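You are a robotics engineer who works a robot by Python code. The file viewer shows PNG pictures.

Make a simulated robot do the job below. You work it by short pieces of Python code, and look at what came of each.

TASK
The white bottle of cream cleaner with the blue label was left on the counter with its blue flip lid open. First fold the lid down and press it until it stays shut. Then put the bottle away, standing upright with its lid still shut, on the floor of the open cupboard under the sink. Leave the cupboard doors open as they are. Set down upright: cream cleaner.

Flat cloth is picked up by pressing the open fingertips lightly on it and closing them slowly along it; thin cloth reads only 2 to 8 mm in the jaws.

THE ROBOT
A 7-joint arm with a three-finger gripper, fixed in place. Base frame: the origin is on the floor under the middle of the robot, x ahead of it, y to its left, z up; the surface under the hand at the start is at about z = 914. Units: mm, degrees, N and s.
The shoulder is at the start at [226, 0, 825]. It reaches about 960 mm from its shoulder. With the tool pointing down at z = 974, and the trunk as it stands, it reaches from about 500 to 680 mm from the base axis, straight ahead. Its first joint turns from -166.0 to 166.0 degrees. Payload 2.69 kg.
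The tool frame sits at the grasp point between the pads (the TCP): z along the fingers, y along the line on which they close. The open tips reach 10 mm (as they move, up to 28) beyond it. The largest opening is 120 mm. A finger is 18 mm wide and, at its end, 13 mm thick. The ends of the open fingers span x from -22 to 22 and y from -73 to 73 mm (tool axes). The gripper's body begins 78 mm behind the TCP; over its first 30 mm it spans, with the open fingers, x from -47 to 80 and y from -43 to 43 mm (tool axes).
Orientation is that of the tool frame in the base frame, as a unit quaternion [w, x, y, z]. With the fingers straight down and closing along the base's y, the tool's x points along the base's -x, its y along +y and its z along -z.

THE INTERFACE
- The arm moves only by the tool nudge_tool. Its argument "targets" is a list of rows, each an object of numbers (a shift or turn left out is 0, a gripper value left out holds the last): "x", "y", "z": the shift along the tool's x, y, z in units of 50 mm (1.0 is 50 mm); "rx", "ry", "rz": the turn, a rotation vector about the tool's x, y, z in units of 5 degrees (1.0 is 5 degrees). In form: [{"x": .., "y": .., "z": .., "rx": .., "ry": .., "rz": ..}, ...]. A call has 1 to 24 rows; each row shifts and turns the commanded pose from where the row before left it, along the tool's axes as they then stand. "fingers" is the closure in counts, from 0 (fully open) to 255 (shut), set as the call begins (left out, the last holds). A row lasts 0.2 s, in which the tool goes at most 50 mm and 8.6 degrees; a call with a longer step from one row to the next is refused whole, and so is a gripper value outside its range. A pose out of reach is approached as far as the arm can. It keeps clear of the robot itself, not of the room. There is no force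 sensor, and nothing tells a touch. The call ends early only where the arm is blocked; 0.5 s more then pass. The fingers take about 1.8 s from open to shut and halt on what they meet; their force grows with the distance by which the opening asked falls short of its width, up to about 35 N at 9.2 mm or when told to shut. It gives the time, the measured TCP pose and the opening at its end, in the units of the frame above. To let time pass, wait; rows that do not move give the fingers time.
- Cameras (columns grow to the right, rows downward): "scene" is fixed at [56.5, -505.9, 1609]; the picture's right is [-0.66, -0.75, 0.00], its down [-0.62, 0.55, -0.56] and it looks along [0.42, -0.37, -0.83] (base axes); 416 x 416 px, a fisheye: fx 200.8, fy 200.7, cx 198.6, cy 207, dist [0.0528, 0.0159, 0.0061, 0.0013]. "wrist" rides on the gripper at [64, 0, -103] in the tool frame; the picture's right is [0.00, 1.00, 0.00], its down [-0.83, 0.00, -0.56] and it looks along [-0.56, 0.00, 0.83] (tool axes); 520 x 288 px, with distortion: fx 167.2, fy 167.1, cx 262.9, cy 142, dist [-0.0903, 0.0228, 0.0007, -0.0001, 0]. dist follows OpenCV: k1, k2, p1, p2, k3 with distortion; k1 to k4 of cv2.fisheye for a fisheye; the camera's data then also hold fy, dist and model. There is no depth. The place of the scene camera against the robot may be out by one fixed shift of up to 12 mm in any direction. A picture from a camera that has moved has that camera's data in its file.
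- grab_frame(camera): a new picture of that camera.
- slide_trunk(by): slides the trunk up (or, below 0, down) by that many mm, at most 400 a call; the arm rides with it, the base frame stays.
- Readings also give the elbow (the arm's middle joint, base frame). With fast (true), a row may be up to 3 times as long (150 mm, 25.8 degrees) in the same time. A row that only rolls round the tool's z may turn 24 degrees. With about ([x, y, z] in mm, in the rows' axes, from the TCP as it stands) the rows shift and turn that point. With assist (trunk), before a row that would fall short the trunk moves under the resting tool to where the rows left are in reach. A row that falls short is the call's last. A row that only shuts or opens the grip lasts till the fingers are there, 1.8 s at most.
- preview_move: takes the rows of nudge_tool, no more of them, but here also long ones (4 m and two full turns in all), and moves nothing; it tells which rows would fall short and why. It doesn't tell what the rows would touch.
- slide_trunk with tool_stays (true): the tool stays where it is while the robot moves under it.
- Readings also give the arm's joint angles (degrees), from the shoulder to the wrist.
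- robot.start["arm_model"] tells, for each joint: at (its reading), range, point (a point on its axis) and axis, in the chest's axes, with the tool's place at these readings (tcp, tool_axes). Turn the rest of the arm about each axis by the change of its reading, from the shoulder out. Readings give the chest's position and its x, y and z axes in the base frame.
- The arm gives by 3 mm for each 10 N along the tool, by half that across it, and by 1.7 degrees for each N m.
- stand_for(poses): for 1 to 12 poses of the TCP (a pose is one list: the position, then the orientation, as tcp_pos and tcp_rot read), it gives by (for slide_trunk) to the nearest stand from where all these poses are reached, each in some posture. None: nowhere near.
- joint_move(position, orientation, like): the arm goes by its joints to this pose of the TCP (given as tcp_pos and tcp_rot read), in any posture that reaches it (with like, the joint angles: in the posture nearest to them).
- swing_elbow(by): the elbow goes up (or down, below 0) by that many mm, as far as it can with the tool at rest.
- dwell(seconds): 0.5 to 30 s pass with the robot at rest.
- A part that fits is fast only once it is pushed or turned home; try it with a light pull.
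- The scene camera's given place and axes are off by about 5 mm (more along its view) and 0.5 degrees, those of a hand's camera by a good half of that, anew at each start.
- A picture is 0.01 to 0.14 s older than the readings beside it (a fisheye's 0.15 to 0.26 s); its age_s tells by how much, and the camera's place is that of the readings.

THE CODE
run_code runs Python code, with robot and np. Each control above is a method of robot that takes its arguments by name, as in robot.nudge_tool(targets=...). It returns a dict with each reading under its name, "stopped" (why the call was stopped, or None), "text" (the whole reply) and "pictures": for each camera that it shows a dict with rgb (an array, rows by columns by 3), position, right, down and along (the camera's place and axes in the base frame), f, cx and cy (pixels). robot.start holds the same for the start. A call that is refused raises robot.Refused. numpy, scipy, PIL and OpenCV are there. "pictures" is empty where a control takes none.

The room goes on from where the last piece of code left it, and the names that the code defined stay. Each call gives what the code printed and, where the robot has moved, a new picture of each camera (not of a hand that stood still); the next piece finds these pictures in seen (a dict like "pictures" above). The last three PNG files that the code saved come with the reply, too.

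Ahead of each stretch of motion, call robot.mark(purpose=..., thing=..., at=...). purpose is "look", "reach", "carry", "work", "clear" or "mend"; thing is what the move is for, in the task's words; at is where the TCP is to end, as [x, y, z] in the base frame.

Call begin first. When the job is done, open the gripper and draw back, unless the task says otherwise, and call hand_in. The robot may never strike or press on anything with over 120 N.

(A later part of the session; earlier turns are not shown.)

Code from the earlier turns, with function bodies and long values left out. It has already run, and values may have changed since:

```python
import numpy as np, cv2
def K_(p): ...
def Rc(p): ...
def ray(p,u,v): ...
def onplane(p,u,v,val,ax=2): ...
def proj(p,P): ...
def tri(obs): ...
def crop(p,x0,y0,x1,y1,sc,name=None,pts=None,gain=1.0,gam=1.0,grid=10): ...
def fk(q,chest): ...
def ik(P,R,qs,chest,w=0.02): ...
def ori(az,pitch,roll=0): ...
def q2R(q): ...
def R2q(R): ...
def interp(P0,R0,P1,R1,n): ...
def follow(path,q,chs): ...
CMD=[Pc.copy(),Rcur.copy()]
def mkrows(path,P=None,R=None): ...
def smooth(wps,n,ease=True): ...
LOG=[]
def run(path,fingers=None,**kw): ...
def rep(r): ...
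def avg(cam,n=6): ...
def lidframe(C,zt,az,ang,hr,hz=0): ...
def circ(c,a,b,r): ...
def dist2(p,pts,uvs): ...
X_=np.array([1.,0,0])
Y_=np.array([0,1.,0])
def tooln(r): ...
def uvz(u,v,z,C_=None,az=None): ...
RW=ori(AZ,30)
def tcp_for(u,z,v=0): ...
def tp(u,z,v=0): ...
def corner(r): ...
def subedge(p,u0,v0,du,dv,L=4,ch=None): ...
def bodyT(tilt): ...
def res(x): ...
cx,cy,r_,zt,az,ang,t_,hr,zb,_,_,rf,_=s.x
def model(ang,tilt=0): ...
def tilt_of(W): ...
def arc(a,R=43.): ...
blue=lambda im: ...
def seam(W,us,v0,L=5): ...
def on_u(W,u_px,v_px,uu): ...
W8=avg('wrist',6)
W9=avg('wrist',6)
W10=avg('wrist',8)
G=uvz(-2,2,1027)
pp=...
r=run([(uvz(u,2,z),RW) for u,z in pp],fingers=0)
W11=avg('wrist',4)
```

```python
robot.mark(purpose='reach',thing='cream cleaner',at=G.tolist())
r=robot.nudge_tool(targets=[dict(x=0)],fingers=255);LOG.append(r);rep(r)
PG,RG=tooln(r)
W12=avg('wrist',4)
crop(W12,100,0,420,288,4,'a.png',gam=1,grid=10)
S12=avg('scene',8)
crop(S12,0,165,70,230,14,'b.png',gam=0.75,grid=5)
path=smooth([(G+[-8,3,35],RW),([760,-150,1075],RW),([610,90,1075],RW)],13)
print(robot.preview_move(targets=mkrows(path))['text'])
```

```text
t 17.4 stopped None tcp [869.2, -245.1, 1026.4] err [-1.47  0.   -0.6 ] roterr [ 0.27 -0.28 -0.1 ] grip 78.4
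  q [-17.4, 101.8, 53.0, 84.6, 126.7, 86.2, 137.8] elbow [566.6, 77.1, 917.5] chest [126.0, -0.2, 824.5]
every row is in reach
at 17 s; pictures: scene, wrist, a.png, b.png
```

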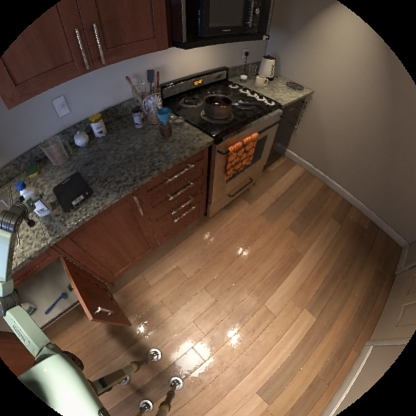

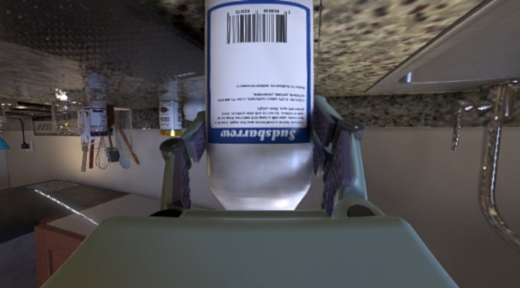

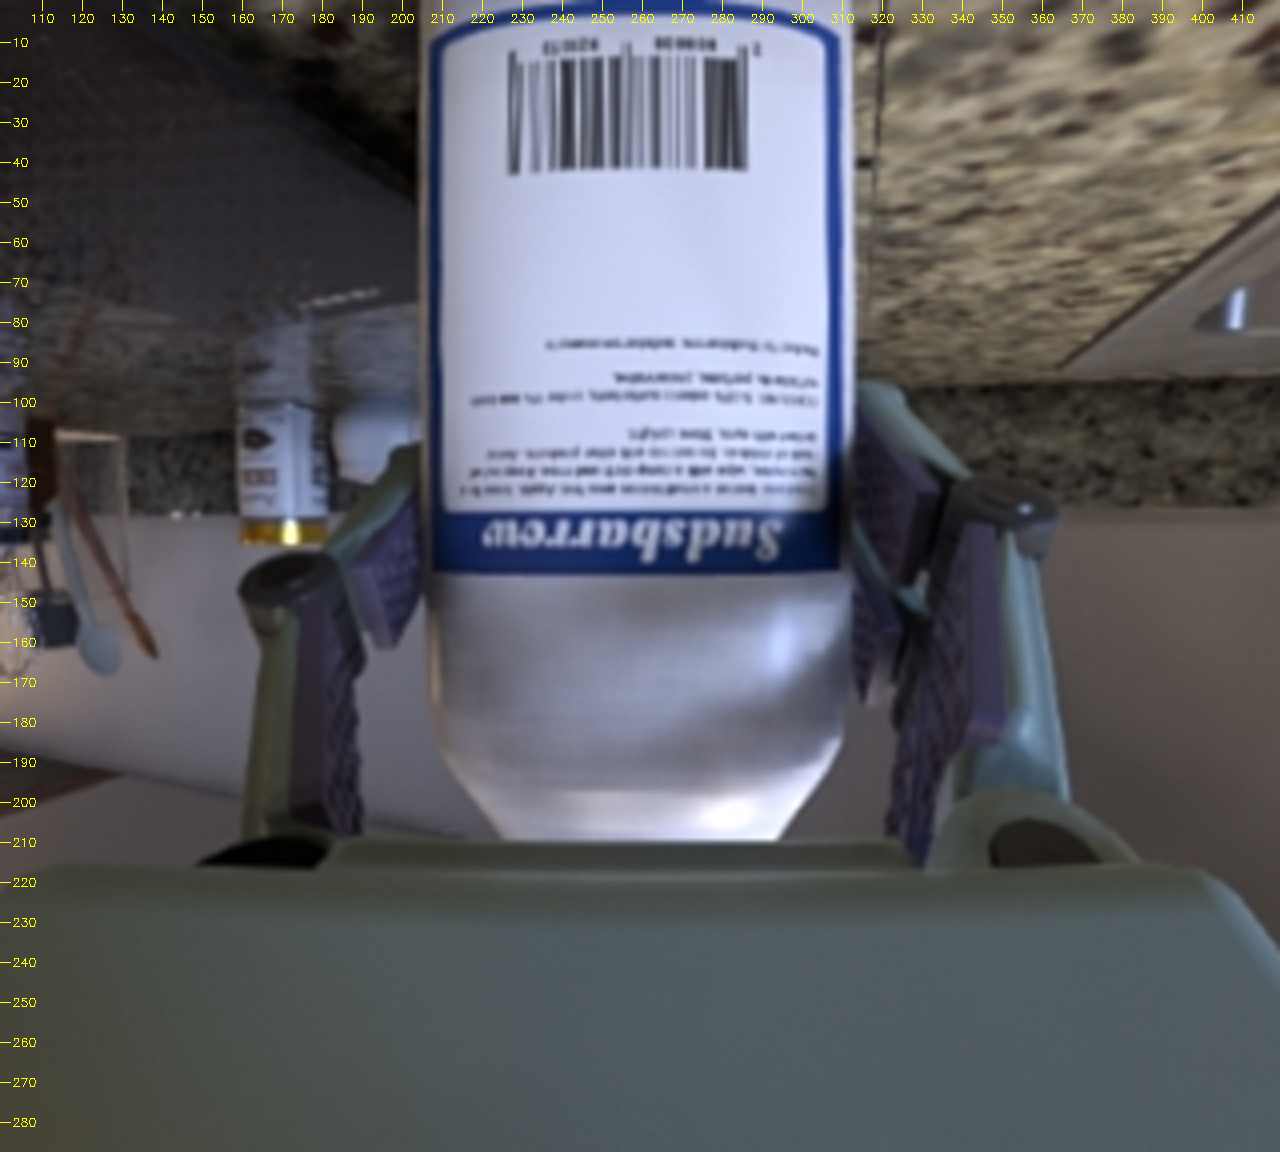

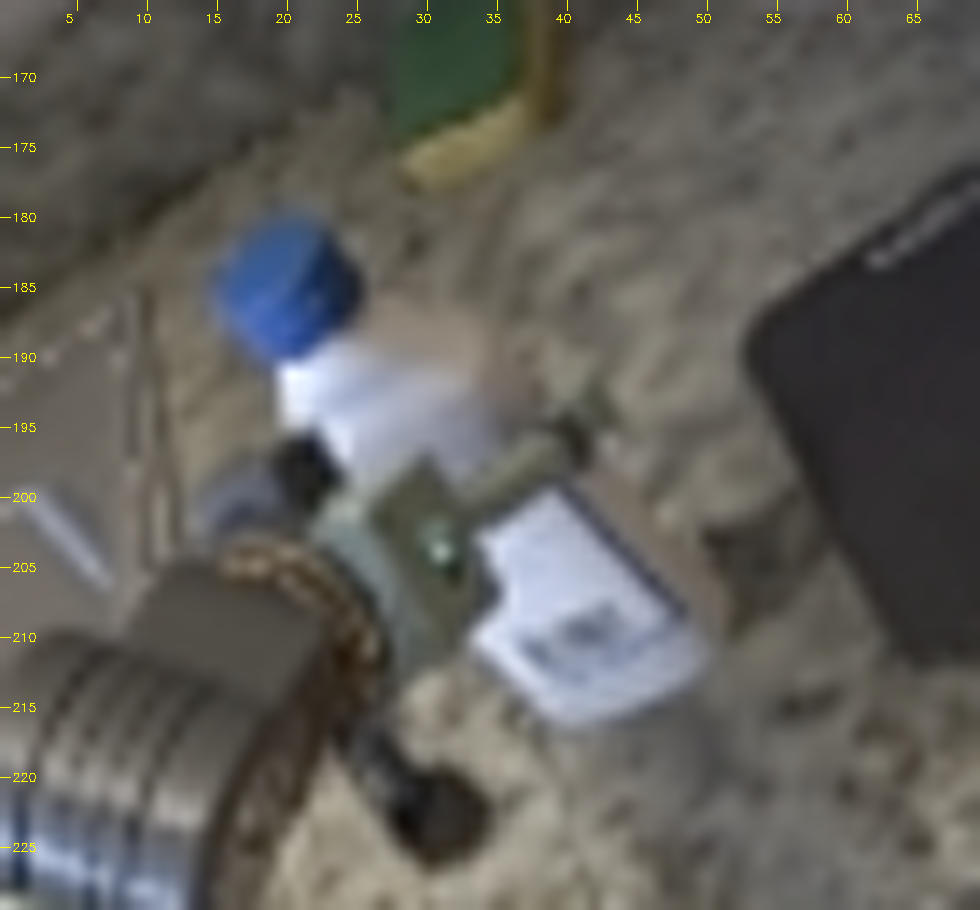

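```python
robot.mark(purpose='carry',thing='cream cleaner',at=[615,90,1060])
path=smooth([(G+[-6,3,30],RW),([790,-160,1075],RW),([615,90,1060],RW)],13)
r=run(path)
W13=avg('wrist',4)
crop(W13,0,0,520,288,3,'a.png',gam=1,grid=20)
crop(avg('scene'),0,170,150,400,5,'b.png',gam=0.75,grid=10)
```

```text
t 20.5 stopped None tcp [616.7, 88.2, 1059.7] err [ 1.7 -1.8 -0.3] roterr [ 0.23 -0.11  0.01] grip 78.4
  q [-72.4, 93.5, 22.6, 118.4, 85.4, 96.1, 148.3] elbow [348.3, 336.8, 876.2] chest [125.3, -0.9, 824.5]
at 20 s; pictures: scene, wrist, a.png, b.png
```

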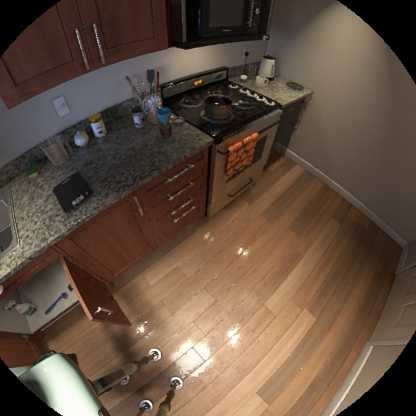

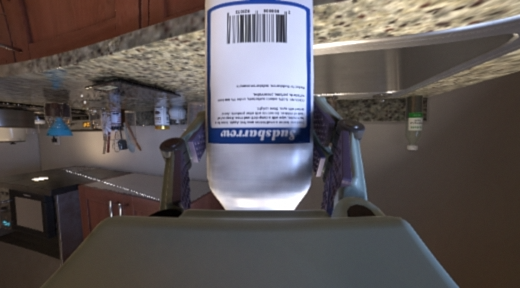

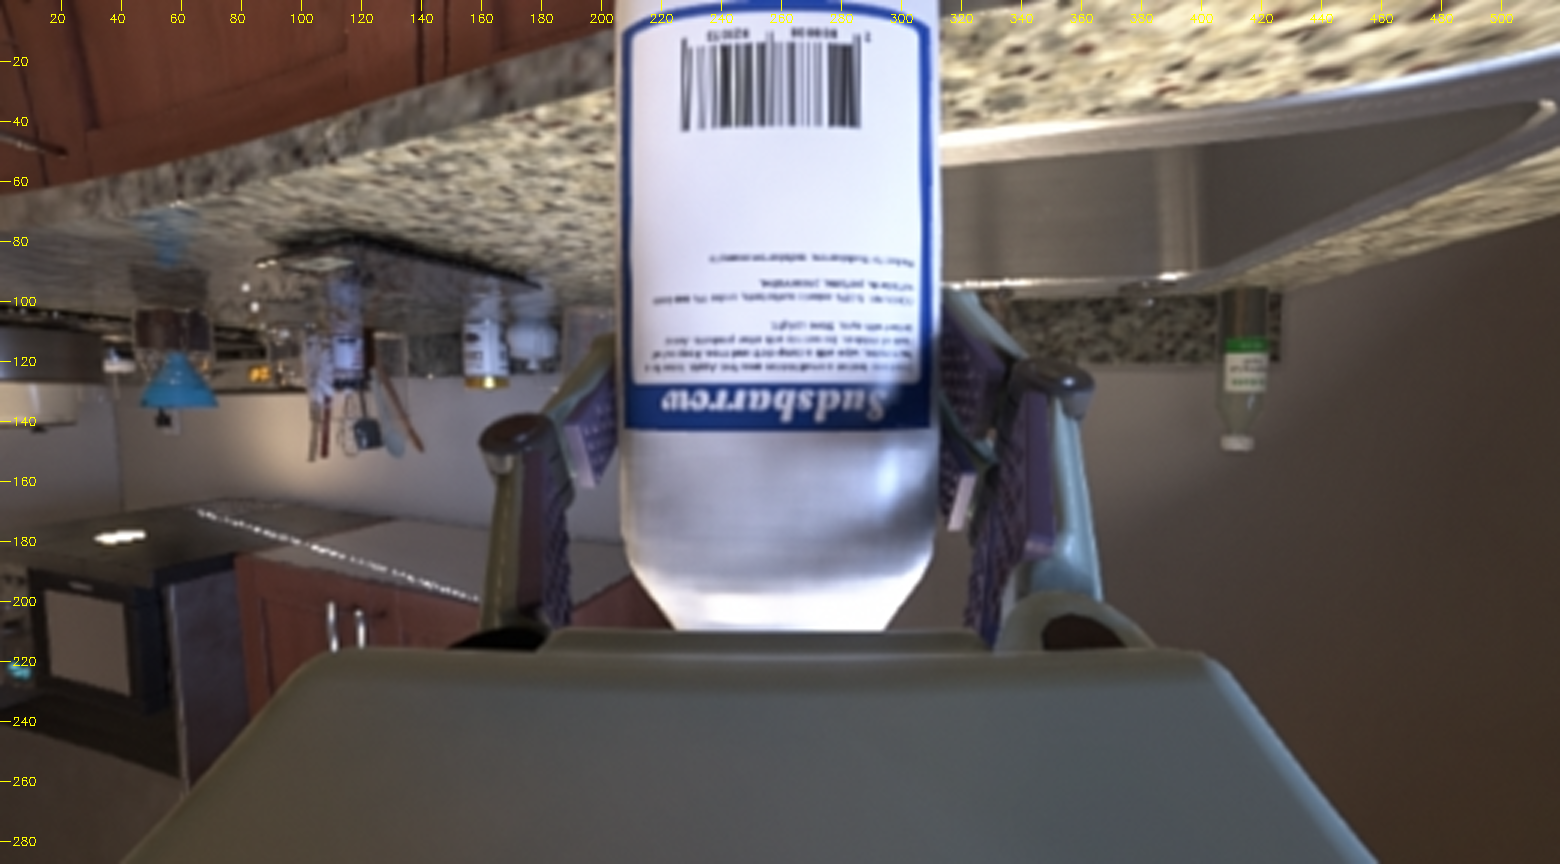

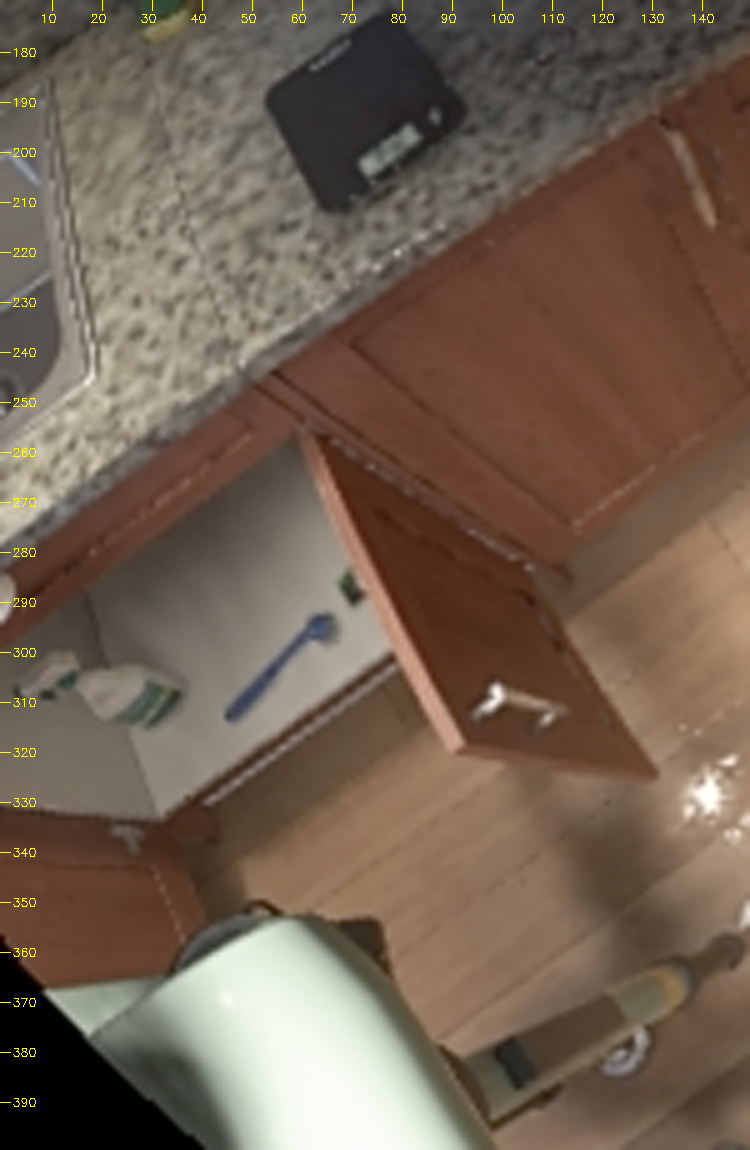

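```python
for uv in ((200,32),(140,46),(60,66)): print(onplane(W13,*uv,914))
S13=avg('scene',8)
for uv in ((42,338),(37,333),(41,353),(0,331)): print(uv,[onplane(S13,uv[0]+1.2,uv[1]+1.5,z).round() for z in (110,180,400)])
print(r['text'])
```

```text
[696.95 -28.06 914.  ]
[ 693.27 -143.59  914.  ]
[ 690.99 -379.51  914.  ]
(42, 338) [array([693., 531., 110.]), array([663., 483., 180.]), array([570., 331., 400.])]
(37, 333) [array([752., 557., 110.]), array([720., 507., 180.]), array([618., 351., 400.])]
(41, 353) [array([598., 595., 110.]), array([573., 544., 180.]), array([493., 382., 400.])]
(0, 331) [array([970., 915., 110.]), array([927., 849., 180.]), array([793., 640., 400.])]
time: 20.5
tcp_pos: [616.7, 88.2, 1059.7]
tcp_rot: [0.495, 0.129, 0.856, -0.072]
grip_width: 78.4
joint angles: [-72.4, 93.5, 22.6, 118.4, 85.4, 96.1, 148.3]
elbow: [348.3, 336.8, 876.2]
joints allow a turn about the tool's z of: [20.0, -320.0]
trunk travel left (down, up): [-402.0, 211.0]
chest position: [125.3, -0.9, 824.5]
chest axes: [[1.0, 0.0, -0.0007], [0.0, 1.0, 0.0], [0.0007, 0.0, 1.0]]
at 20 s; pictures: none, as the robot has not moved
```

```python
robot.mark(purpose='carry',thing='cream cleaner',at=[615,90,665])
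r=robot.slide_trunk(by=-395);LOG.append(r)
CMD[0]=CMD[0]+[0,0,-395];rep(r);print(r['text'])
W14=avg('wrist',6);S14=avg('scene',6)
crop(W14,0,0,520,288,3,'a.png',gam=0.7,grid=20)
crop(S14,0,220,150,400,6,'b.png',gam=0.75,grid=10)
```

```text
t 24.6 stopped None tcp [617.6, 87.6, 778.0] err [  2.6  -2.4 113. ] roterr [ 0.2  -0.01 -0.16] grip 78.4
  q [-72.9, 94.0, 22.8, 118.0, 85.0, 95.5, 148.4] elbow [341.1, 333.6, 597.5] chest [125.8, -0.5, 540.4]
time: 24.6
tcp_pos: [617.6, 87.6, 778.0]
tcp_rot: [0.494, 0.13, 0.856, -0.073]
grip_width: 78.4
joint angles: [-72.9, 94.0, 22.8, 118.0, 85.0, 95.5, 148.4]
elbow: [341.1, 333.6, 597.5]
out of reach, approached as far as the arm can: row 1 (row 1: the arm would meet the robot's body; short by 113.0 mm and 0.0 degrees)
trunk travel left (down, up): [-120.0, 493.0]
chest position: [125.8, -0.5, 540.4]
chest axes: [[1.0, 0.0, -0.0005], [0.0, 1.0, -0.0001], [0.0005, 0.0001, 1.0]]
at 25 s; pictures: scene, wrist, a.png, b.png
```

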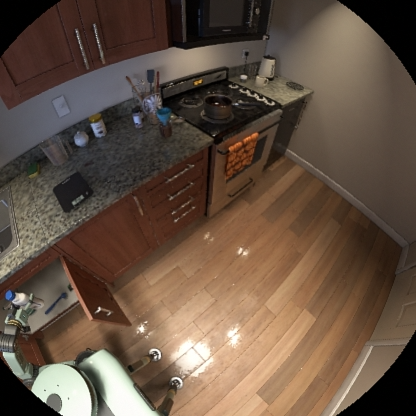

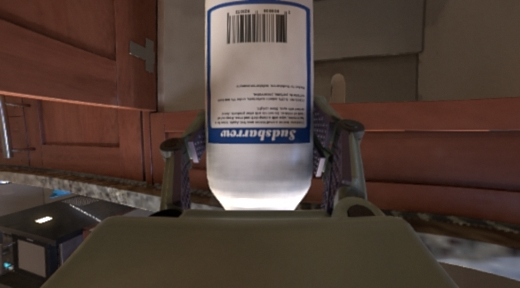

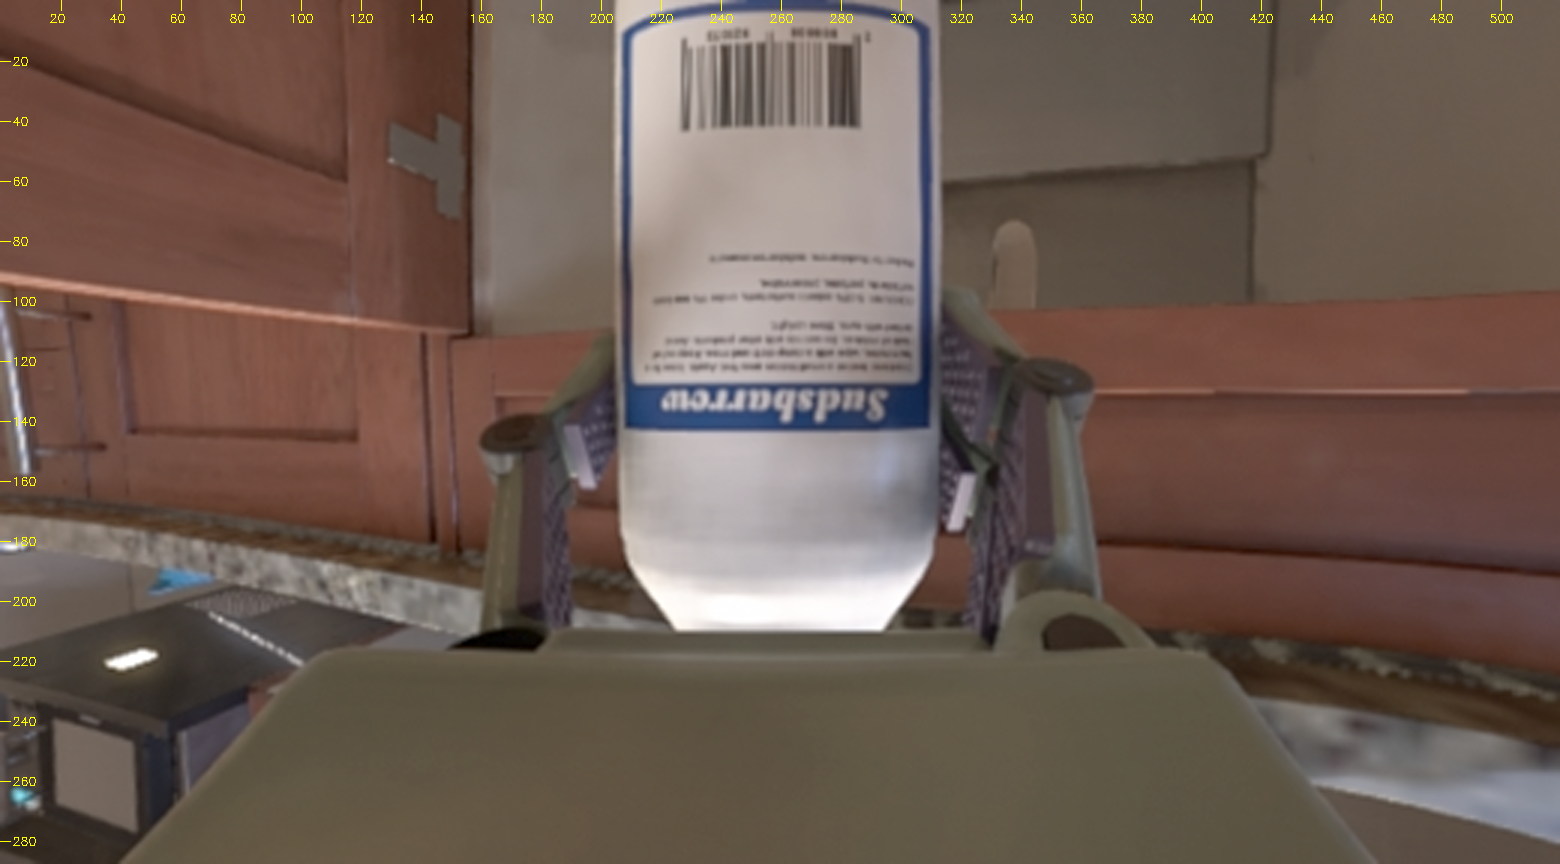

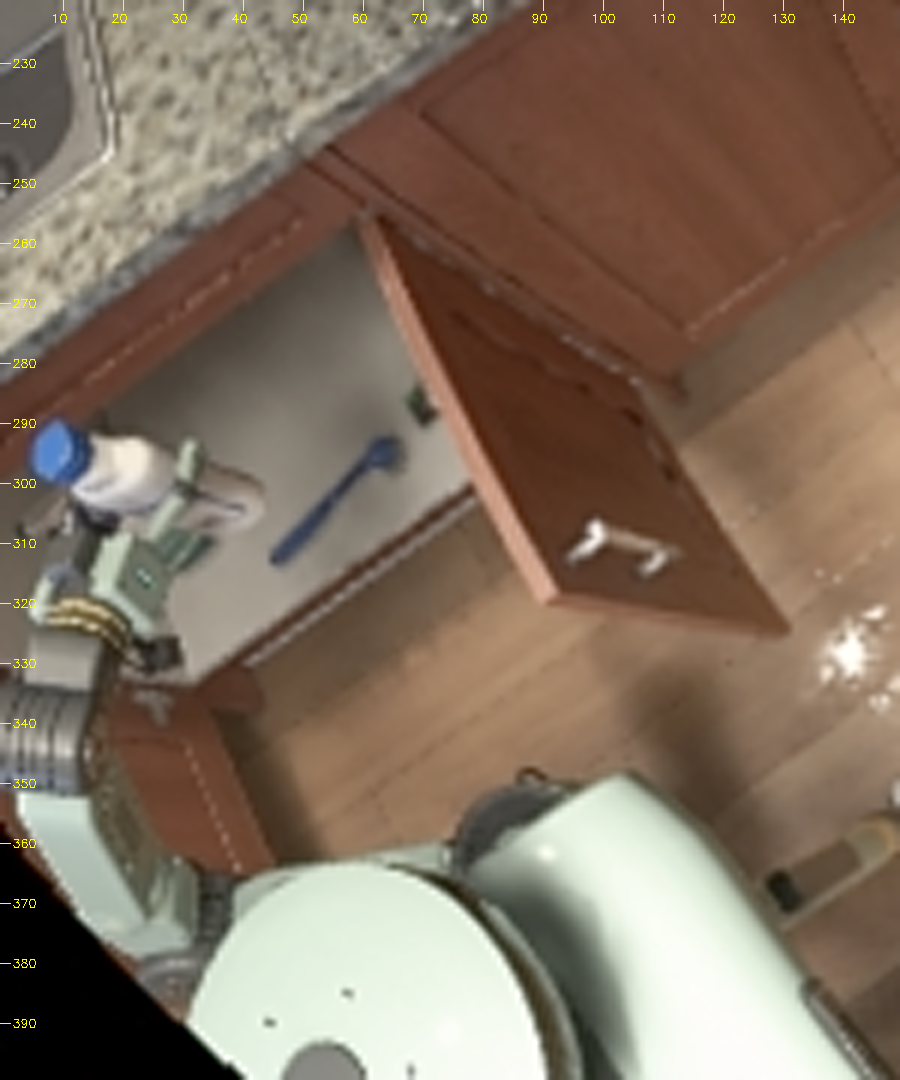

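```python
CMD[0]=np.array([615,90,778.])
for uv in ((157,111),(200,110),(340,103),(420,100),(157,20)): print(uv,onplane(W14,*uv,735,0))
for uv in ((418,51),(320,60),(423,0),(338,74)): print(uv,onplane(W14,*uv,1300,0),onplane(W14,*uv,1050,0))
for end in ([860,0,250],[870,-10,225]):
    path=smooth([([660,85,620],RW),([750,55,450],RW),(end,RW)],18)
    print(robot.preview_move(targets=mkrows(path))['text'])
chn=np.array(r['chest position']);q=follow(path[1::2],np.array(r['joint angles']),chn)
```

```text
(157, 111) [ 735.   -158.8   735.72]
(200, 110) [735.   -59.58 739.03]
(340, 103) [735.   156.05 737.9 ]
(420, 100) [735.   248.14 736.63]
(157, 20) [ 735.   -158.39  563.11]
(418, 51) [1300.    537.5   446.19] [1050.    407.99  548.8 ]
(320, 60) [1300.    150.49  450.25] [1050.    141.75  551.59]
(423, 0) [1300.    548.09  247.36] [1050.    415.28  412.02]
(338, 74) [1300.    227.53  519.99] [1050.    194.75  599.57]
every row is in reach
every row is in reach
[625.  90. 733.] [-74.  88.  26. 124.  88.  94. 148.] 0.0 elb [341. 342. 558.] wr [430. 149. 851.]
[646.  87. 660.] [-75.  78.  33. 132.  96.  90. 150.] 0.0 elb [338. 340. 494.] wr [451. 147. 778.]
[672.  82. 590.] [-76.  69.  43. 136. 105.  87. 152.] 0.0 elb [333. 328. 434.] wr [478. 142. 708.]
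[708.  71. 524.] [-76.  61.  53. 137. 117.  82. 156.] 0.0 elb [332. 307. 382.] wr [513. 131. 642.]
[745.  57. 459.] [-75.  54.  63. 134. 128.  77. 160.] 0.0 elb [332. 281. 340.] wr [550. 116. 576.]
[780.  42. 393.] [-75.  47.  71. 129. 137.  70. 163.] 0.0 elb [330. 254. 305.] wr [585. 101. 511.]
[815.  24. 328.] [-73.  42.  77. 121. 144.  62. 166.] 0.0 elb [332. 227. 280.] wr [620.  83. 446.]
[849.   3. 264.] [-69.  39.  80. 112. 150.  54. 168.] 0.0 elb [342. 201. 264.] wr [654.  63. 381.]
[870. -10. 225.] [-65.  37.  80. 105. 152.  49. 168.] 0.0 elb [351. 187. 258.] wr [675.  50. 343.]
at 25 s; pictures: scene, wrist
```

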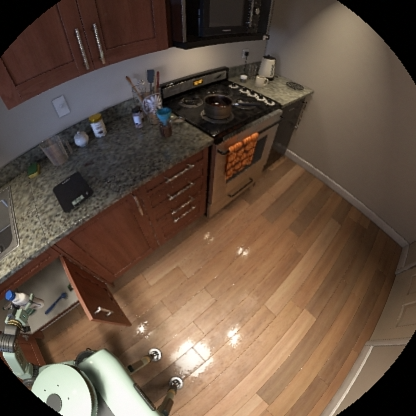

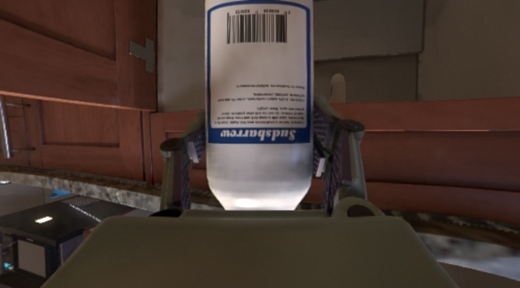

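```python
qn=np.array(r['joint angles'])
for azz,mid,end in ((0,[725,120,335],[860,-30,260]),(-5,[730,140,335],[860,-30,260]),(-17,[740,-40,335],[860,-30,260]),(-17,[740,220,335],[860,-30,260])):
    Rm=ori(azz,30)
    path=smooth([([650,(90+mid[1])/2,600],ori((azz-17)/2,30)),(mid,Rm)],13)
    p2=interp(np.array(mid,float),Rm,np.array(end,float),Rm,5)
    print(azz,robot.preview_move(targets=mkrows(path+p2))['text'])
    follow(path[2::5]+p2[-1:],qn,chn)
```

```text
0 would fall short: row 15, 16, 17, 18 (row 15: the arm would meet the robot's body; short by 21.0 mm and 0.0 degrees; the last pose is in reach with the trunk moved by 300.0 mm; with assist the robot looks for a place from which the rows are in reach)
[631.  98. 691.] [-76.  83.  30. 130.  93.  93. 146.] 0.0 elb [330. 346. 527.] wr [432. 143. 809.]
[676. 112. 496.] [-85.  58.  59. 144. 125.  84. 148.] 0.0 elb [282. 311. 366.] wr [473. 130. 614.]
[725. 120. 335.] [-97.  44.  90. 137. 153.  68. 153.] 0.0 elb [231. 251. 281.] wr [521. 120. 453.]
[860. -30. 260.] [-43. 101. 122. 112. 164.  55.  69.] 10.3 elb [506. 223. 588.] wr [661. -34. 387.]
-5 would fall short: row 17, 18 (row 17: the arm would meet the robot's body; short by 45.0 mm and 0.0 degrees; the last pose is in reach with the trunk moved by 350.0 mm; with assist the robot looks for a place from which the rows are in reach)
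[630. 103. 691.] [-76.  82.  29. 129.  93.  93. 148.] 0.0 elb [329. 346. 521.] wr [433. 153. 809.]
[677. 126. 496.] [-86.  55.  56. 141. 121.  83. 156.] 0.0 elb [275. 304. 351.] wr [476. 157. 614.]
[730. 140. 335.] [-98.  39.  84. 133. 143.  67. 168.] 0.0 elb [228. 232. 264.] wr [527. 158. 453.]
[860. -30. 260.] [-58.  72. 102. 112. 164.  55. 110.] 10.7 elb [435. 270. 424.] wr [663.  -9. 388.]
-17 every row is in reach
[629.  56. 692.] [-73.  85.  30. 131.  92.  92. 143.] 0.0 elb [350. 339. 539.] wr [435. 116. 810.]
[679.  -4. 498.] [-74.  64.  62. 147. 126.  83. 141.] 0.0 elb [347. 308. 396.] wr [484.  56. 616.]
[740. -40. 335.] [-78.  50.  92. 137. 154.  66. 146.] 0.0 elb [318. 261. 308.] wr [545.  20. 453.]
[860. -30. 260.] [-65.  51.  89. 110. 154.  49. 150.] 0.0 elb [376. 237. 312.] wr [665.  30. 378.]
-17 every row is in reach
[629. 124. 692.] [-77.  80.  28. 126.  90.  93. 154.] 0.0 elb [324. 346. 506.] wr [435. 183. 810.]
[679. 184. 498.] [-102.   71.   66.  131.   98.   61.  172.] 0.1 elb [187. 343. 434.] wr [484. 243. 616.]
[740. 220. 335.] [-99.  93. 105. 118. 102.  15. 172.] 0.1 elb [205. 361. 547.] wr [545. 280. 453.]
[860. -30. 260.] [-65.  59.  94. 110. 155.  46. 140.] 0.0 elb [388. 261. 351.] wr [665.  30. 378.]
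at 25 s; pictures: scene, wrist
```

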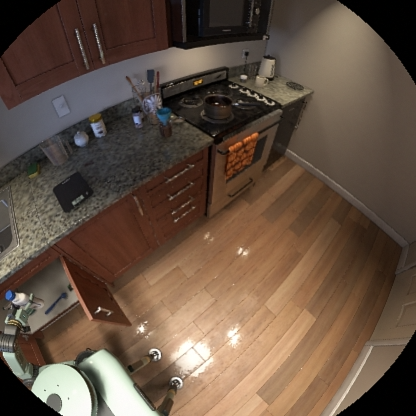

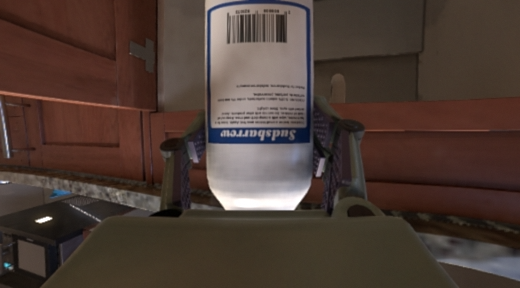

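```python
for azz,mid in ((-10,[750,150,345]),(-8,[760,170,345]),(-12,[760,170,345]),(-5,[770,150,345])):
    Rm=ori(azz,30)
    path=smooth([([655,110,600],ori(-15,30)),(mid,Rm)],13)
    for end,ae in (([865,-40,250],-20),([1000,250,250],0)):
        p2=interp(np.array(mid,float),Rm,np.array(end,float)+[0,0,45],ori(ae,30),6)+[(np.array(end,float),ori(ae,30))]
        print(azz,mid,end,robot.preview_move(targets=mkrows(path+p2))['text'][:150])
```

```text
-10 [750, 150, 345] [865, -40, 250] every row is in reach
-10 [750, 150, 345] [1000, 250, 250] every row is in reach
-8 [760, 170, 345] [865, -40, 250] every row is in reach
-8 [760, 170, 345] [1000, 250, 250] every row is in reach
-12 [760, 170, 345] [865, -40, 250] every row is in reach
-12 [760, 170, 345] [1000, 250, 250] every row is in reach
-5 [770, 150, 345] [865, -40, 250] every row is in reach
-5 [770, 150, 345] [1000, 250, 250] every row is in reach
at 25 s; pictures: scene, wrist
```

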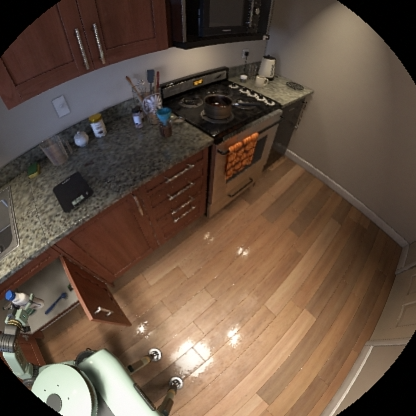

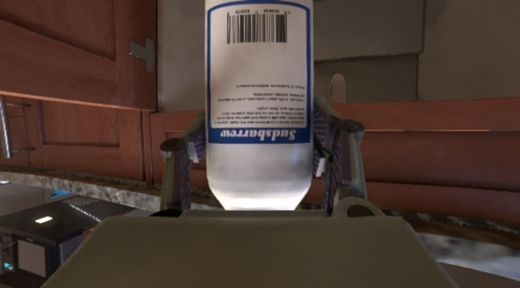

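```python
Rm=ori(-10,30);mid=[750,155,345]
robot.mark(purpose='carry',thing='cream cleaner',at=mid)
r=run(smooth([([655,110,600],ori(-15,30)),(mid,Rm)],13))
W15=avg('wrist',8);S15=avg('scene',6)
crop(W15,0,0,520,288,3,'a.png',gam=0.6,grid=20)
crop(S15,0,240,130,370,8,'b.png',gam=0.75,grid=10)
```

```text
t 28.6 stopped None tcp [751.6, 151.5, 344.8] err [ 1.6 -3.5 -0.2] roterr [ 0.01  0.12 -0.33] grip 78.4
  q [-94.9, 79.5, 97.8, 127.2, 136.5, 37.2, 140.4] elbow [230.9, 356.9, 470.6] chest [125.8, -0.5, 540.4]
at 29 s; pictures: scene, wrist, a.png, b.png
```

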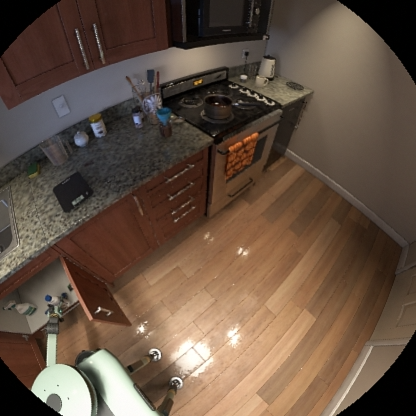

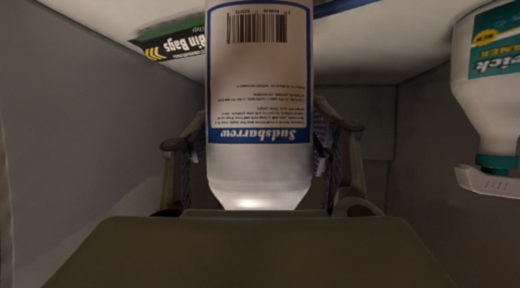

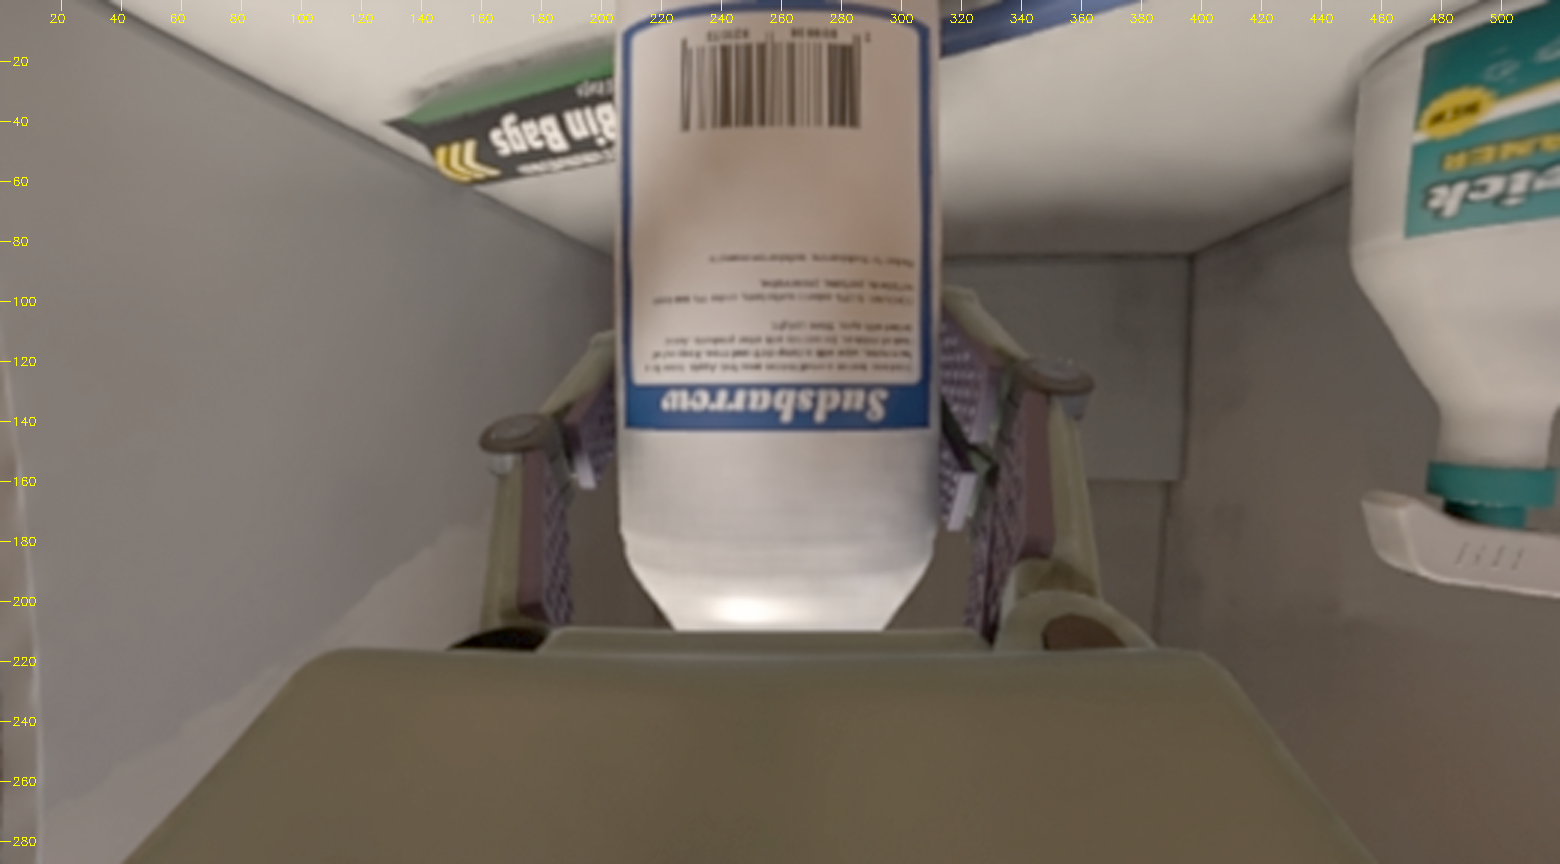

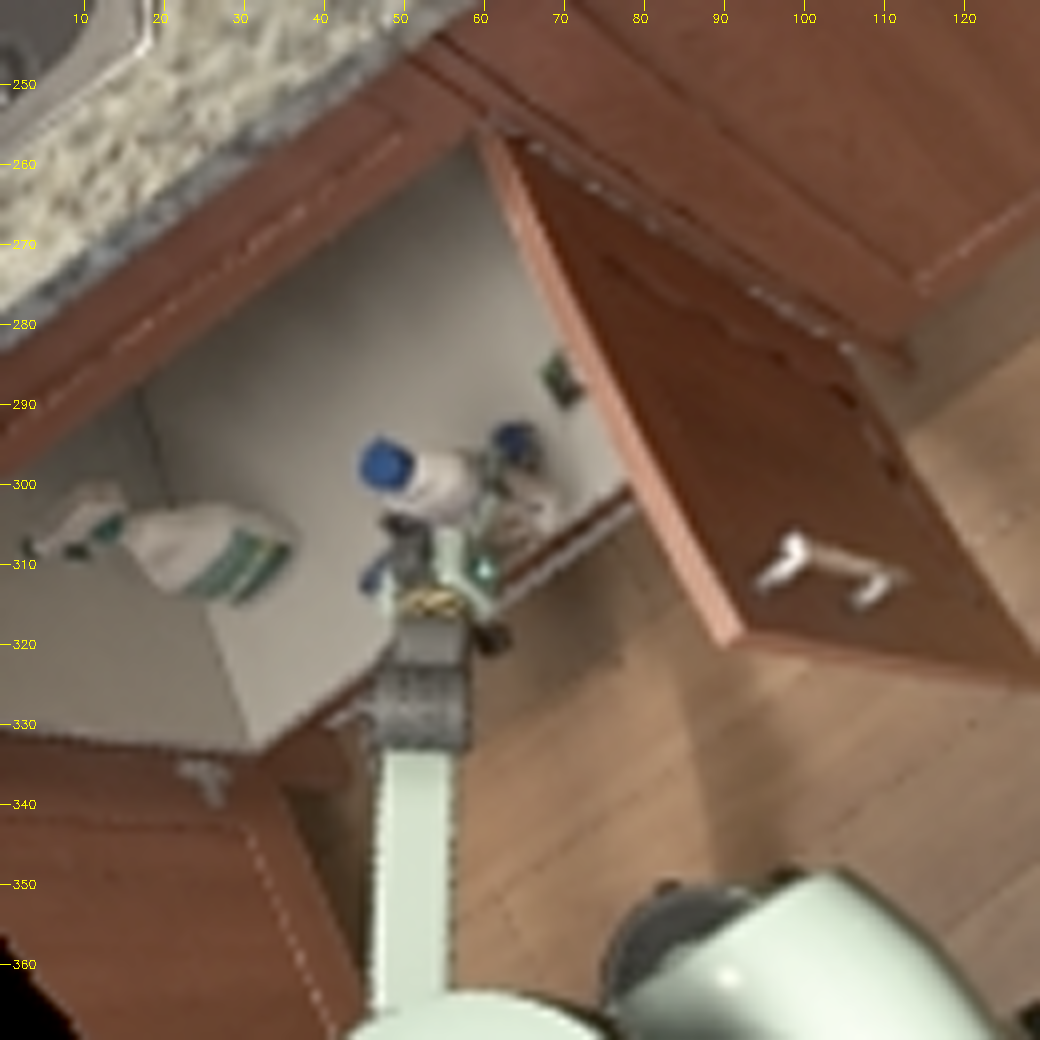

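```python
crop(W14,390,0,450,110,9,'a.png',gam=0.5,grid=5)
crop(W15,360,60,430,180,9,'b.png',gam=0.5,grid=5)
X,e=tri([(W14,422.5,51),(W15,394,159.5)]);print(X,e)
print(onplane(W15,397.5,84.5,X[0],0),onplane(W15,320,84.5,X[0],0))
for z in (130,140,150,160,170):
    print(z,'rightwall',onplane(W15,37,0,z),onplane(W15,203,85,z),'back',onplane(W15,397.5,84.5,z),onplane(W15,320,84.5,z),'left',onplane(W15,450,61,z))
for z in (140,155,170):
    print(z,[onplane(S15,u+.7,v+1.3,z).round() for u,v in ((31.5,333.5),(16.5,288),(46,313),(64,295),(70,287),(78,301))],onplane(W15,314,15,z+12),onplane(W15,368,0,z+12))
```

```text
[1310.13  559.59  443.44] [array([ 0.3, -0.1]), array([-0.3,  0. ])]
[1310.13  563.01  160.6 ] [1310.13  276.9   156.59]
130 rightwall [ 827.55 -231.51  130.  ] [1329.9  -229.08  130.  ] back [1425.    629.05  130.  ] [1407.78  291.85  130.  ] left [1178.92  629.57  130.  ]
140 rightwall [ 818.28 -212.37  140.  ] [1296.86 -210.05  140.  ] back [1387.45  607.47  140.  ] [1371.05  286.23  140.  ] left [1153.02  607.96  140.  ]
150 rightwall [ 809.01 -193.22  150.  ] [1263.82 -191.02  150.  ] back [1349.91  585.88  150.  ] [1334.32  280.6   150.  ] left [1127.12  586.35  150.  ]
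160 rightwall [ 799.74 -174.08  160.  ] [1230.77 -171.99  160.  ] back [1312.37  564.3   160.  ] [1297.59  274.98  160.  ] left [1101.22  564.75  160.  ]
170 rightwall [ 790.48 -154.94  170.  ] [1197.73 -152.96  170.  ] back [1274.82  542.72  170.  ] [1260.86  269.35  170.  ] left [1075.33  543.14  170.  ]
140 [array([767., 590., 140.]), array([1208.,  589.,  140.]), array([836., 391., 140.]), array([870., 178., 140.]), array([896., 101., 140.]), array([756.,  93., 140.])] [908.94 206.53 152.  ] [885.57 279.11 152.  ]
155 [array([759., 579., 155.]), array([1196.,  578.,  155.]), array([828., 382., 155.]), array([862., 171., 155.]), array([888.,  95., 155.]), array([749.,  87., 155.])] [886.97 203.87 167.  ] [865.45 270.7  167.  ]
170 [array([752., 567., 170.]), array([1185.,  567.,  170.]), array([820., 373., 170.]), array([853., 164., 170.]), array([879.,  89., 170.]), array([742.,  81., 170.])] [865.   201.21 182.  ] [845.34 262.29 182.  ]
at 29 s; pictures: a.png, b.png
```

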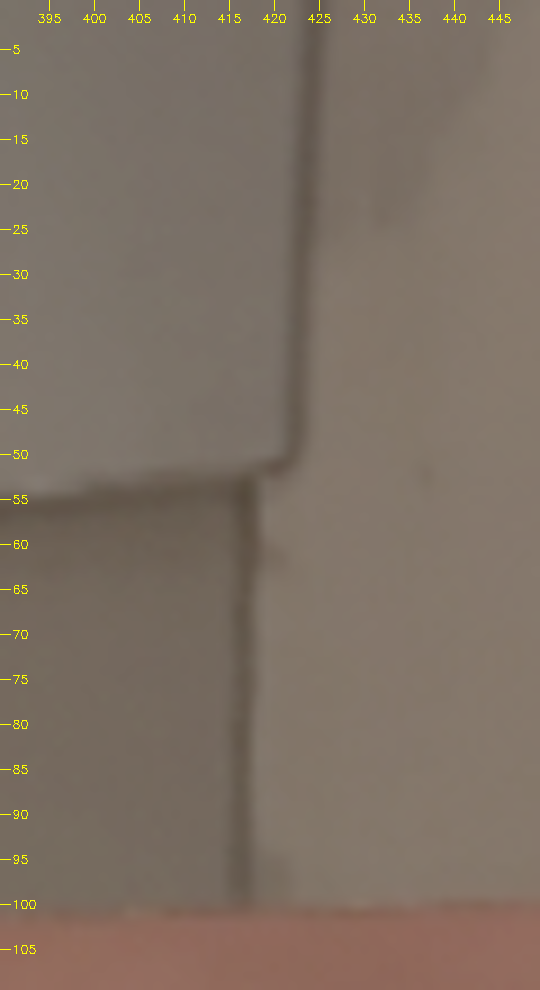

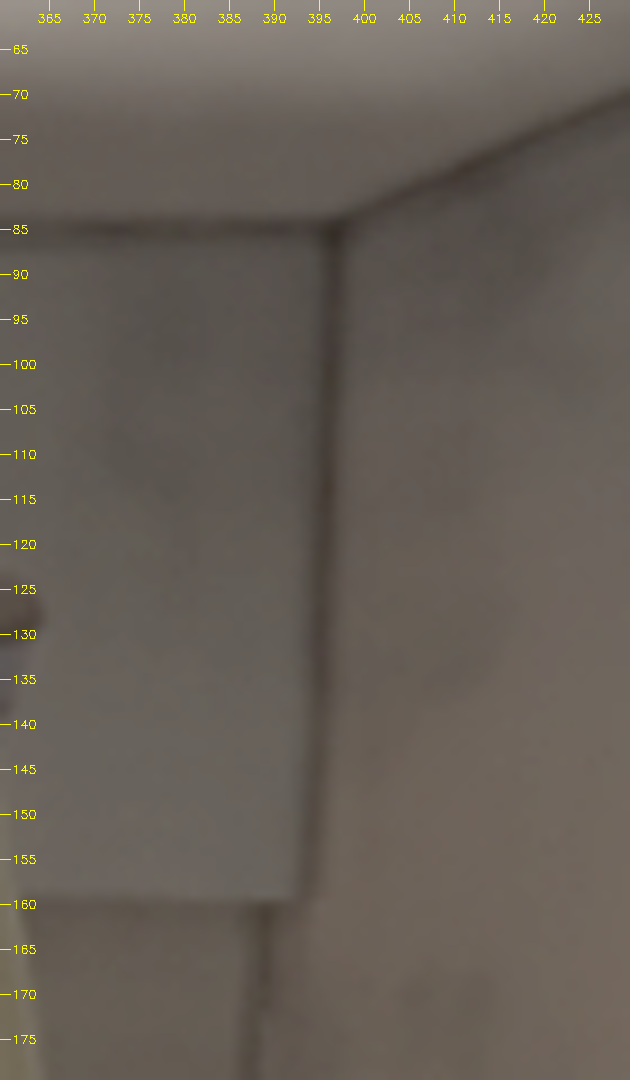

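```python
RP=ori(-3,30)
path=smooth([([860,220,348],ori(-6,30)),([950,258,340],RP),([975,265,300],RP)],10)
pv=robot.preview_move(targets=mkrows(path+[(np.array([975,265,270.]),RP),(np.array([900,269,330.]),RP),(np.array([700,270,380.]),RP)]))['text'];print(pv)
if 'every row' in pv:
    robot.mark(purpose='carry',thing='cream cleaner',at=[975,265,275])
    r=run(path)
    W16=avg('wrist',8);S16=avg('scene',6)
    crop(W16,0,0,520,288,3,'a.png',gam=0.6,grid=20)
    crop(S16,0,240,130,370,8,'b.png',gam=0.75,grid=10)
```

```text
every row is in reach
t 31.1 stopped None tcp [976.1, 260.9, 301.3] err [ 1.1 -4.1  1.3] roterr [ 0.05  0.25 -0.28] grip 78.4
  q [-62.6, 84.6, 101.6, 72.3, 111.2, 18.8, 157.9] elbow [422.7, 301.2, 501.5] chest [125.6, 0.5, 541.2]
at 31 s; pictures: scene, wrist, a.png, b.png
```

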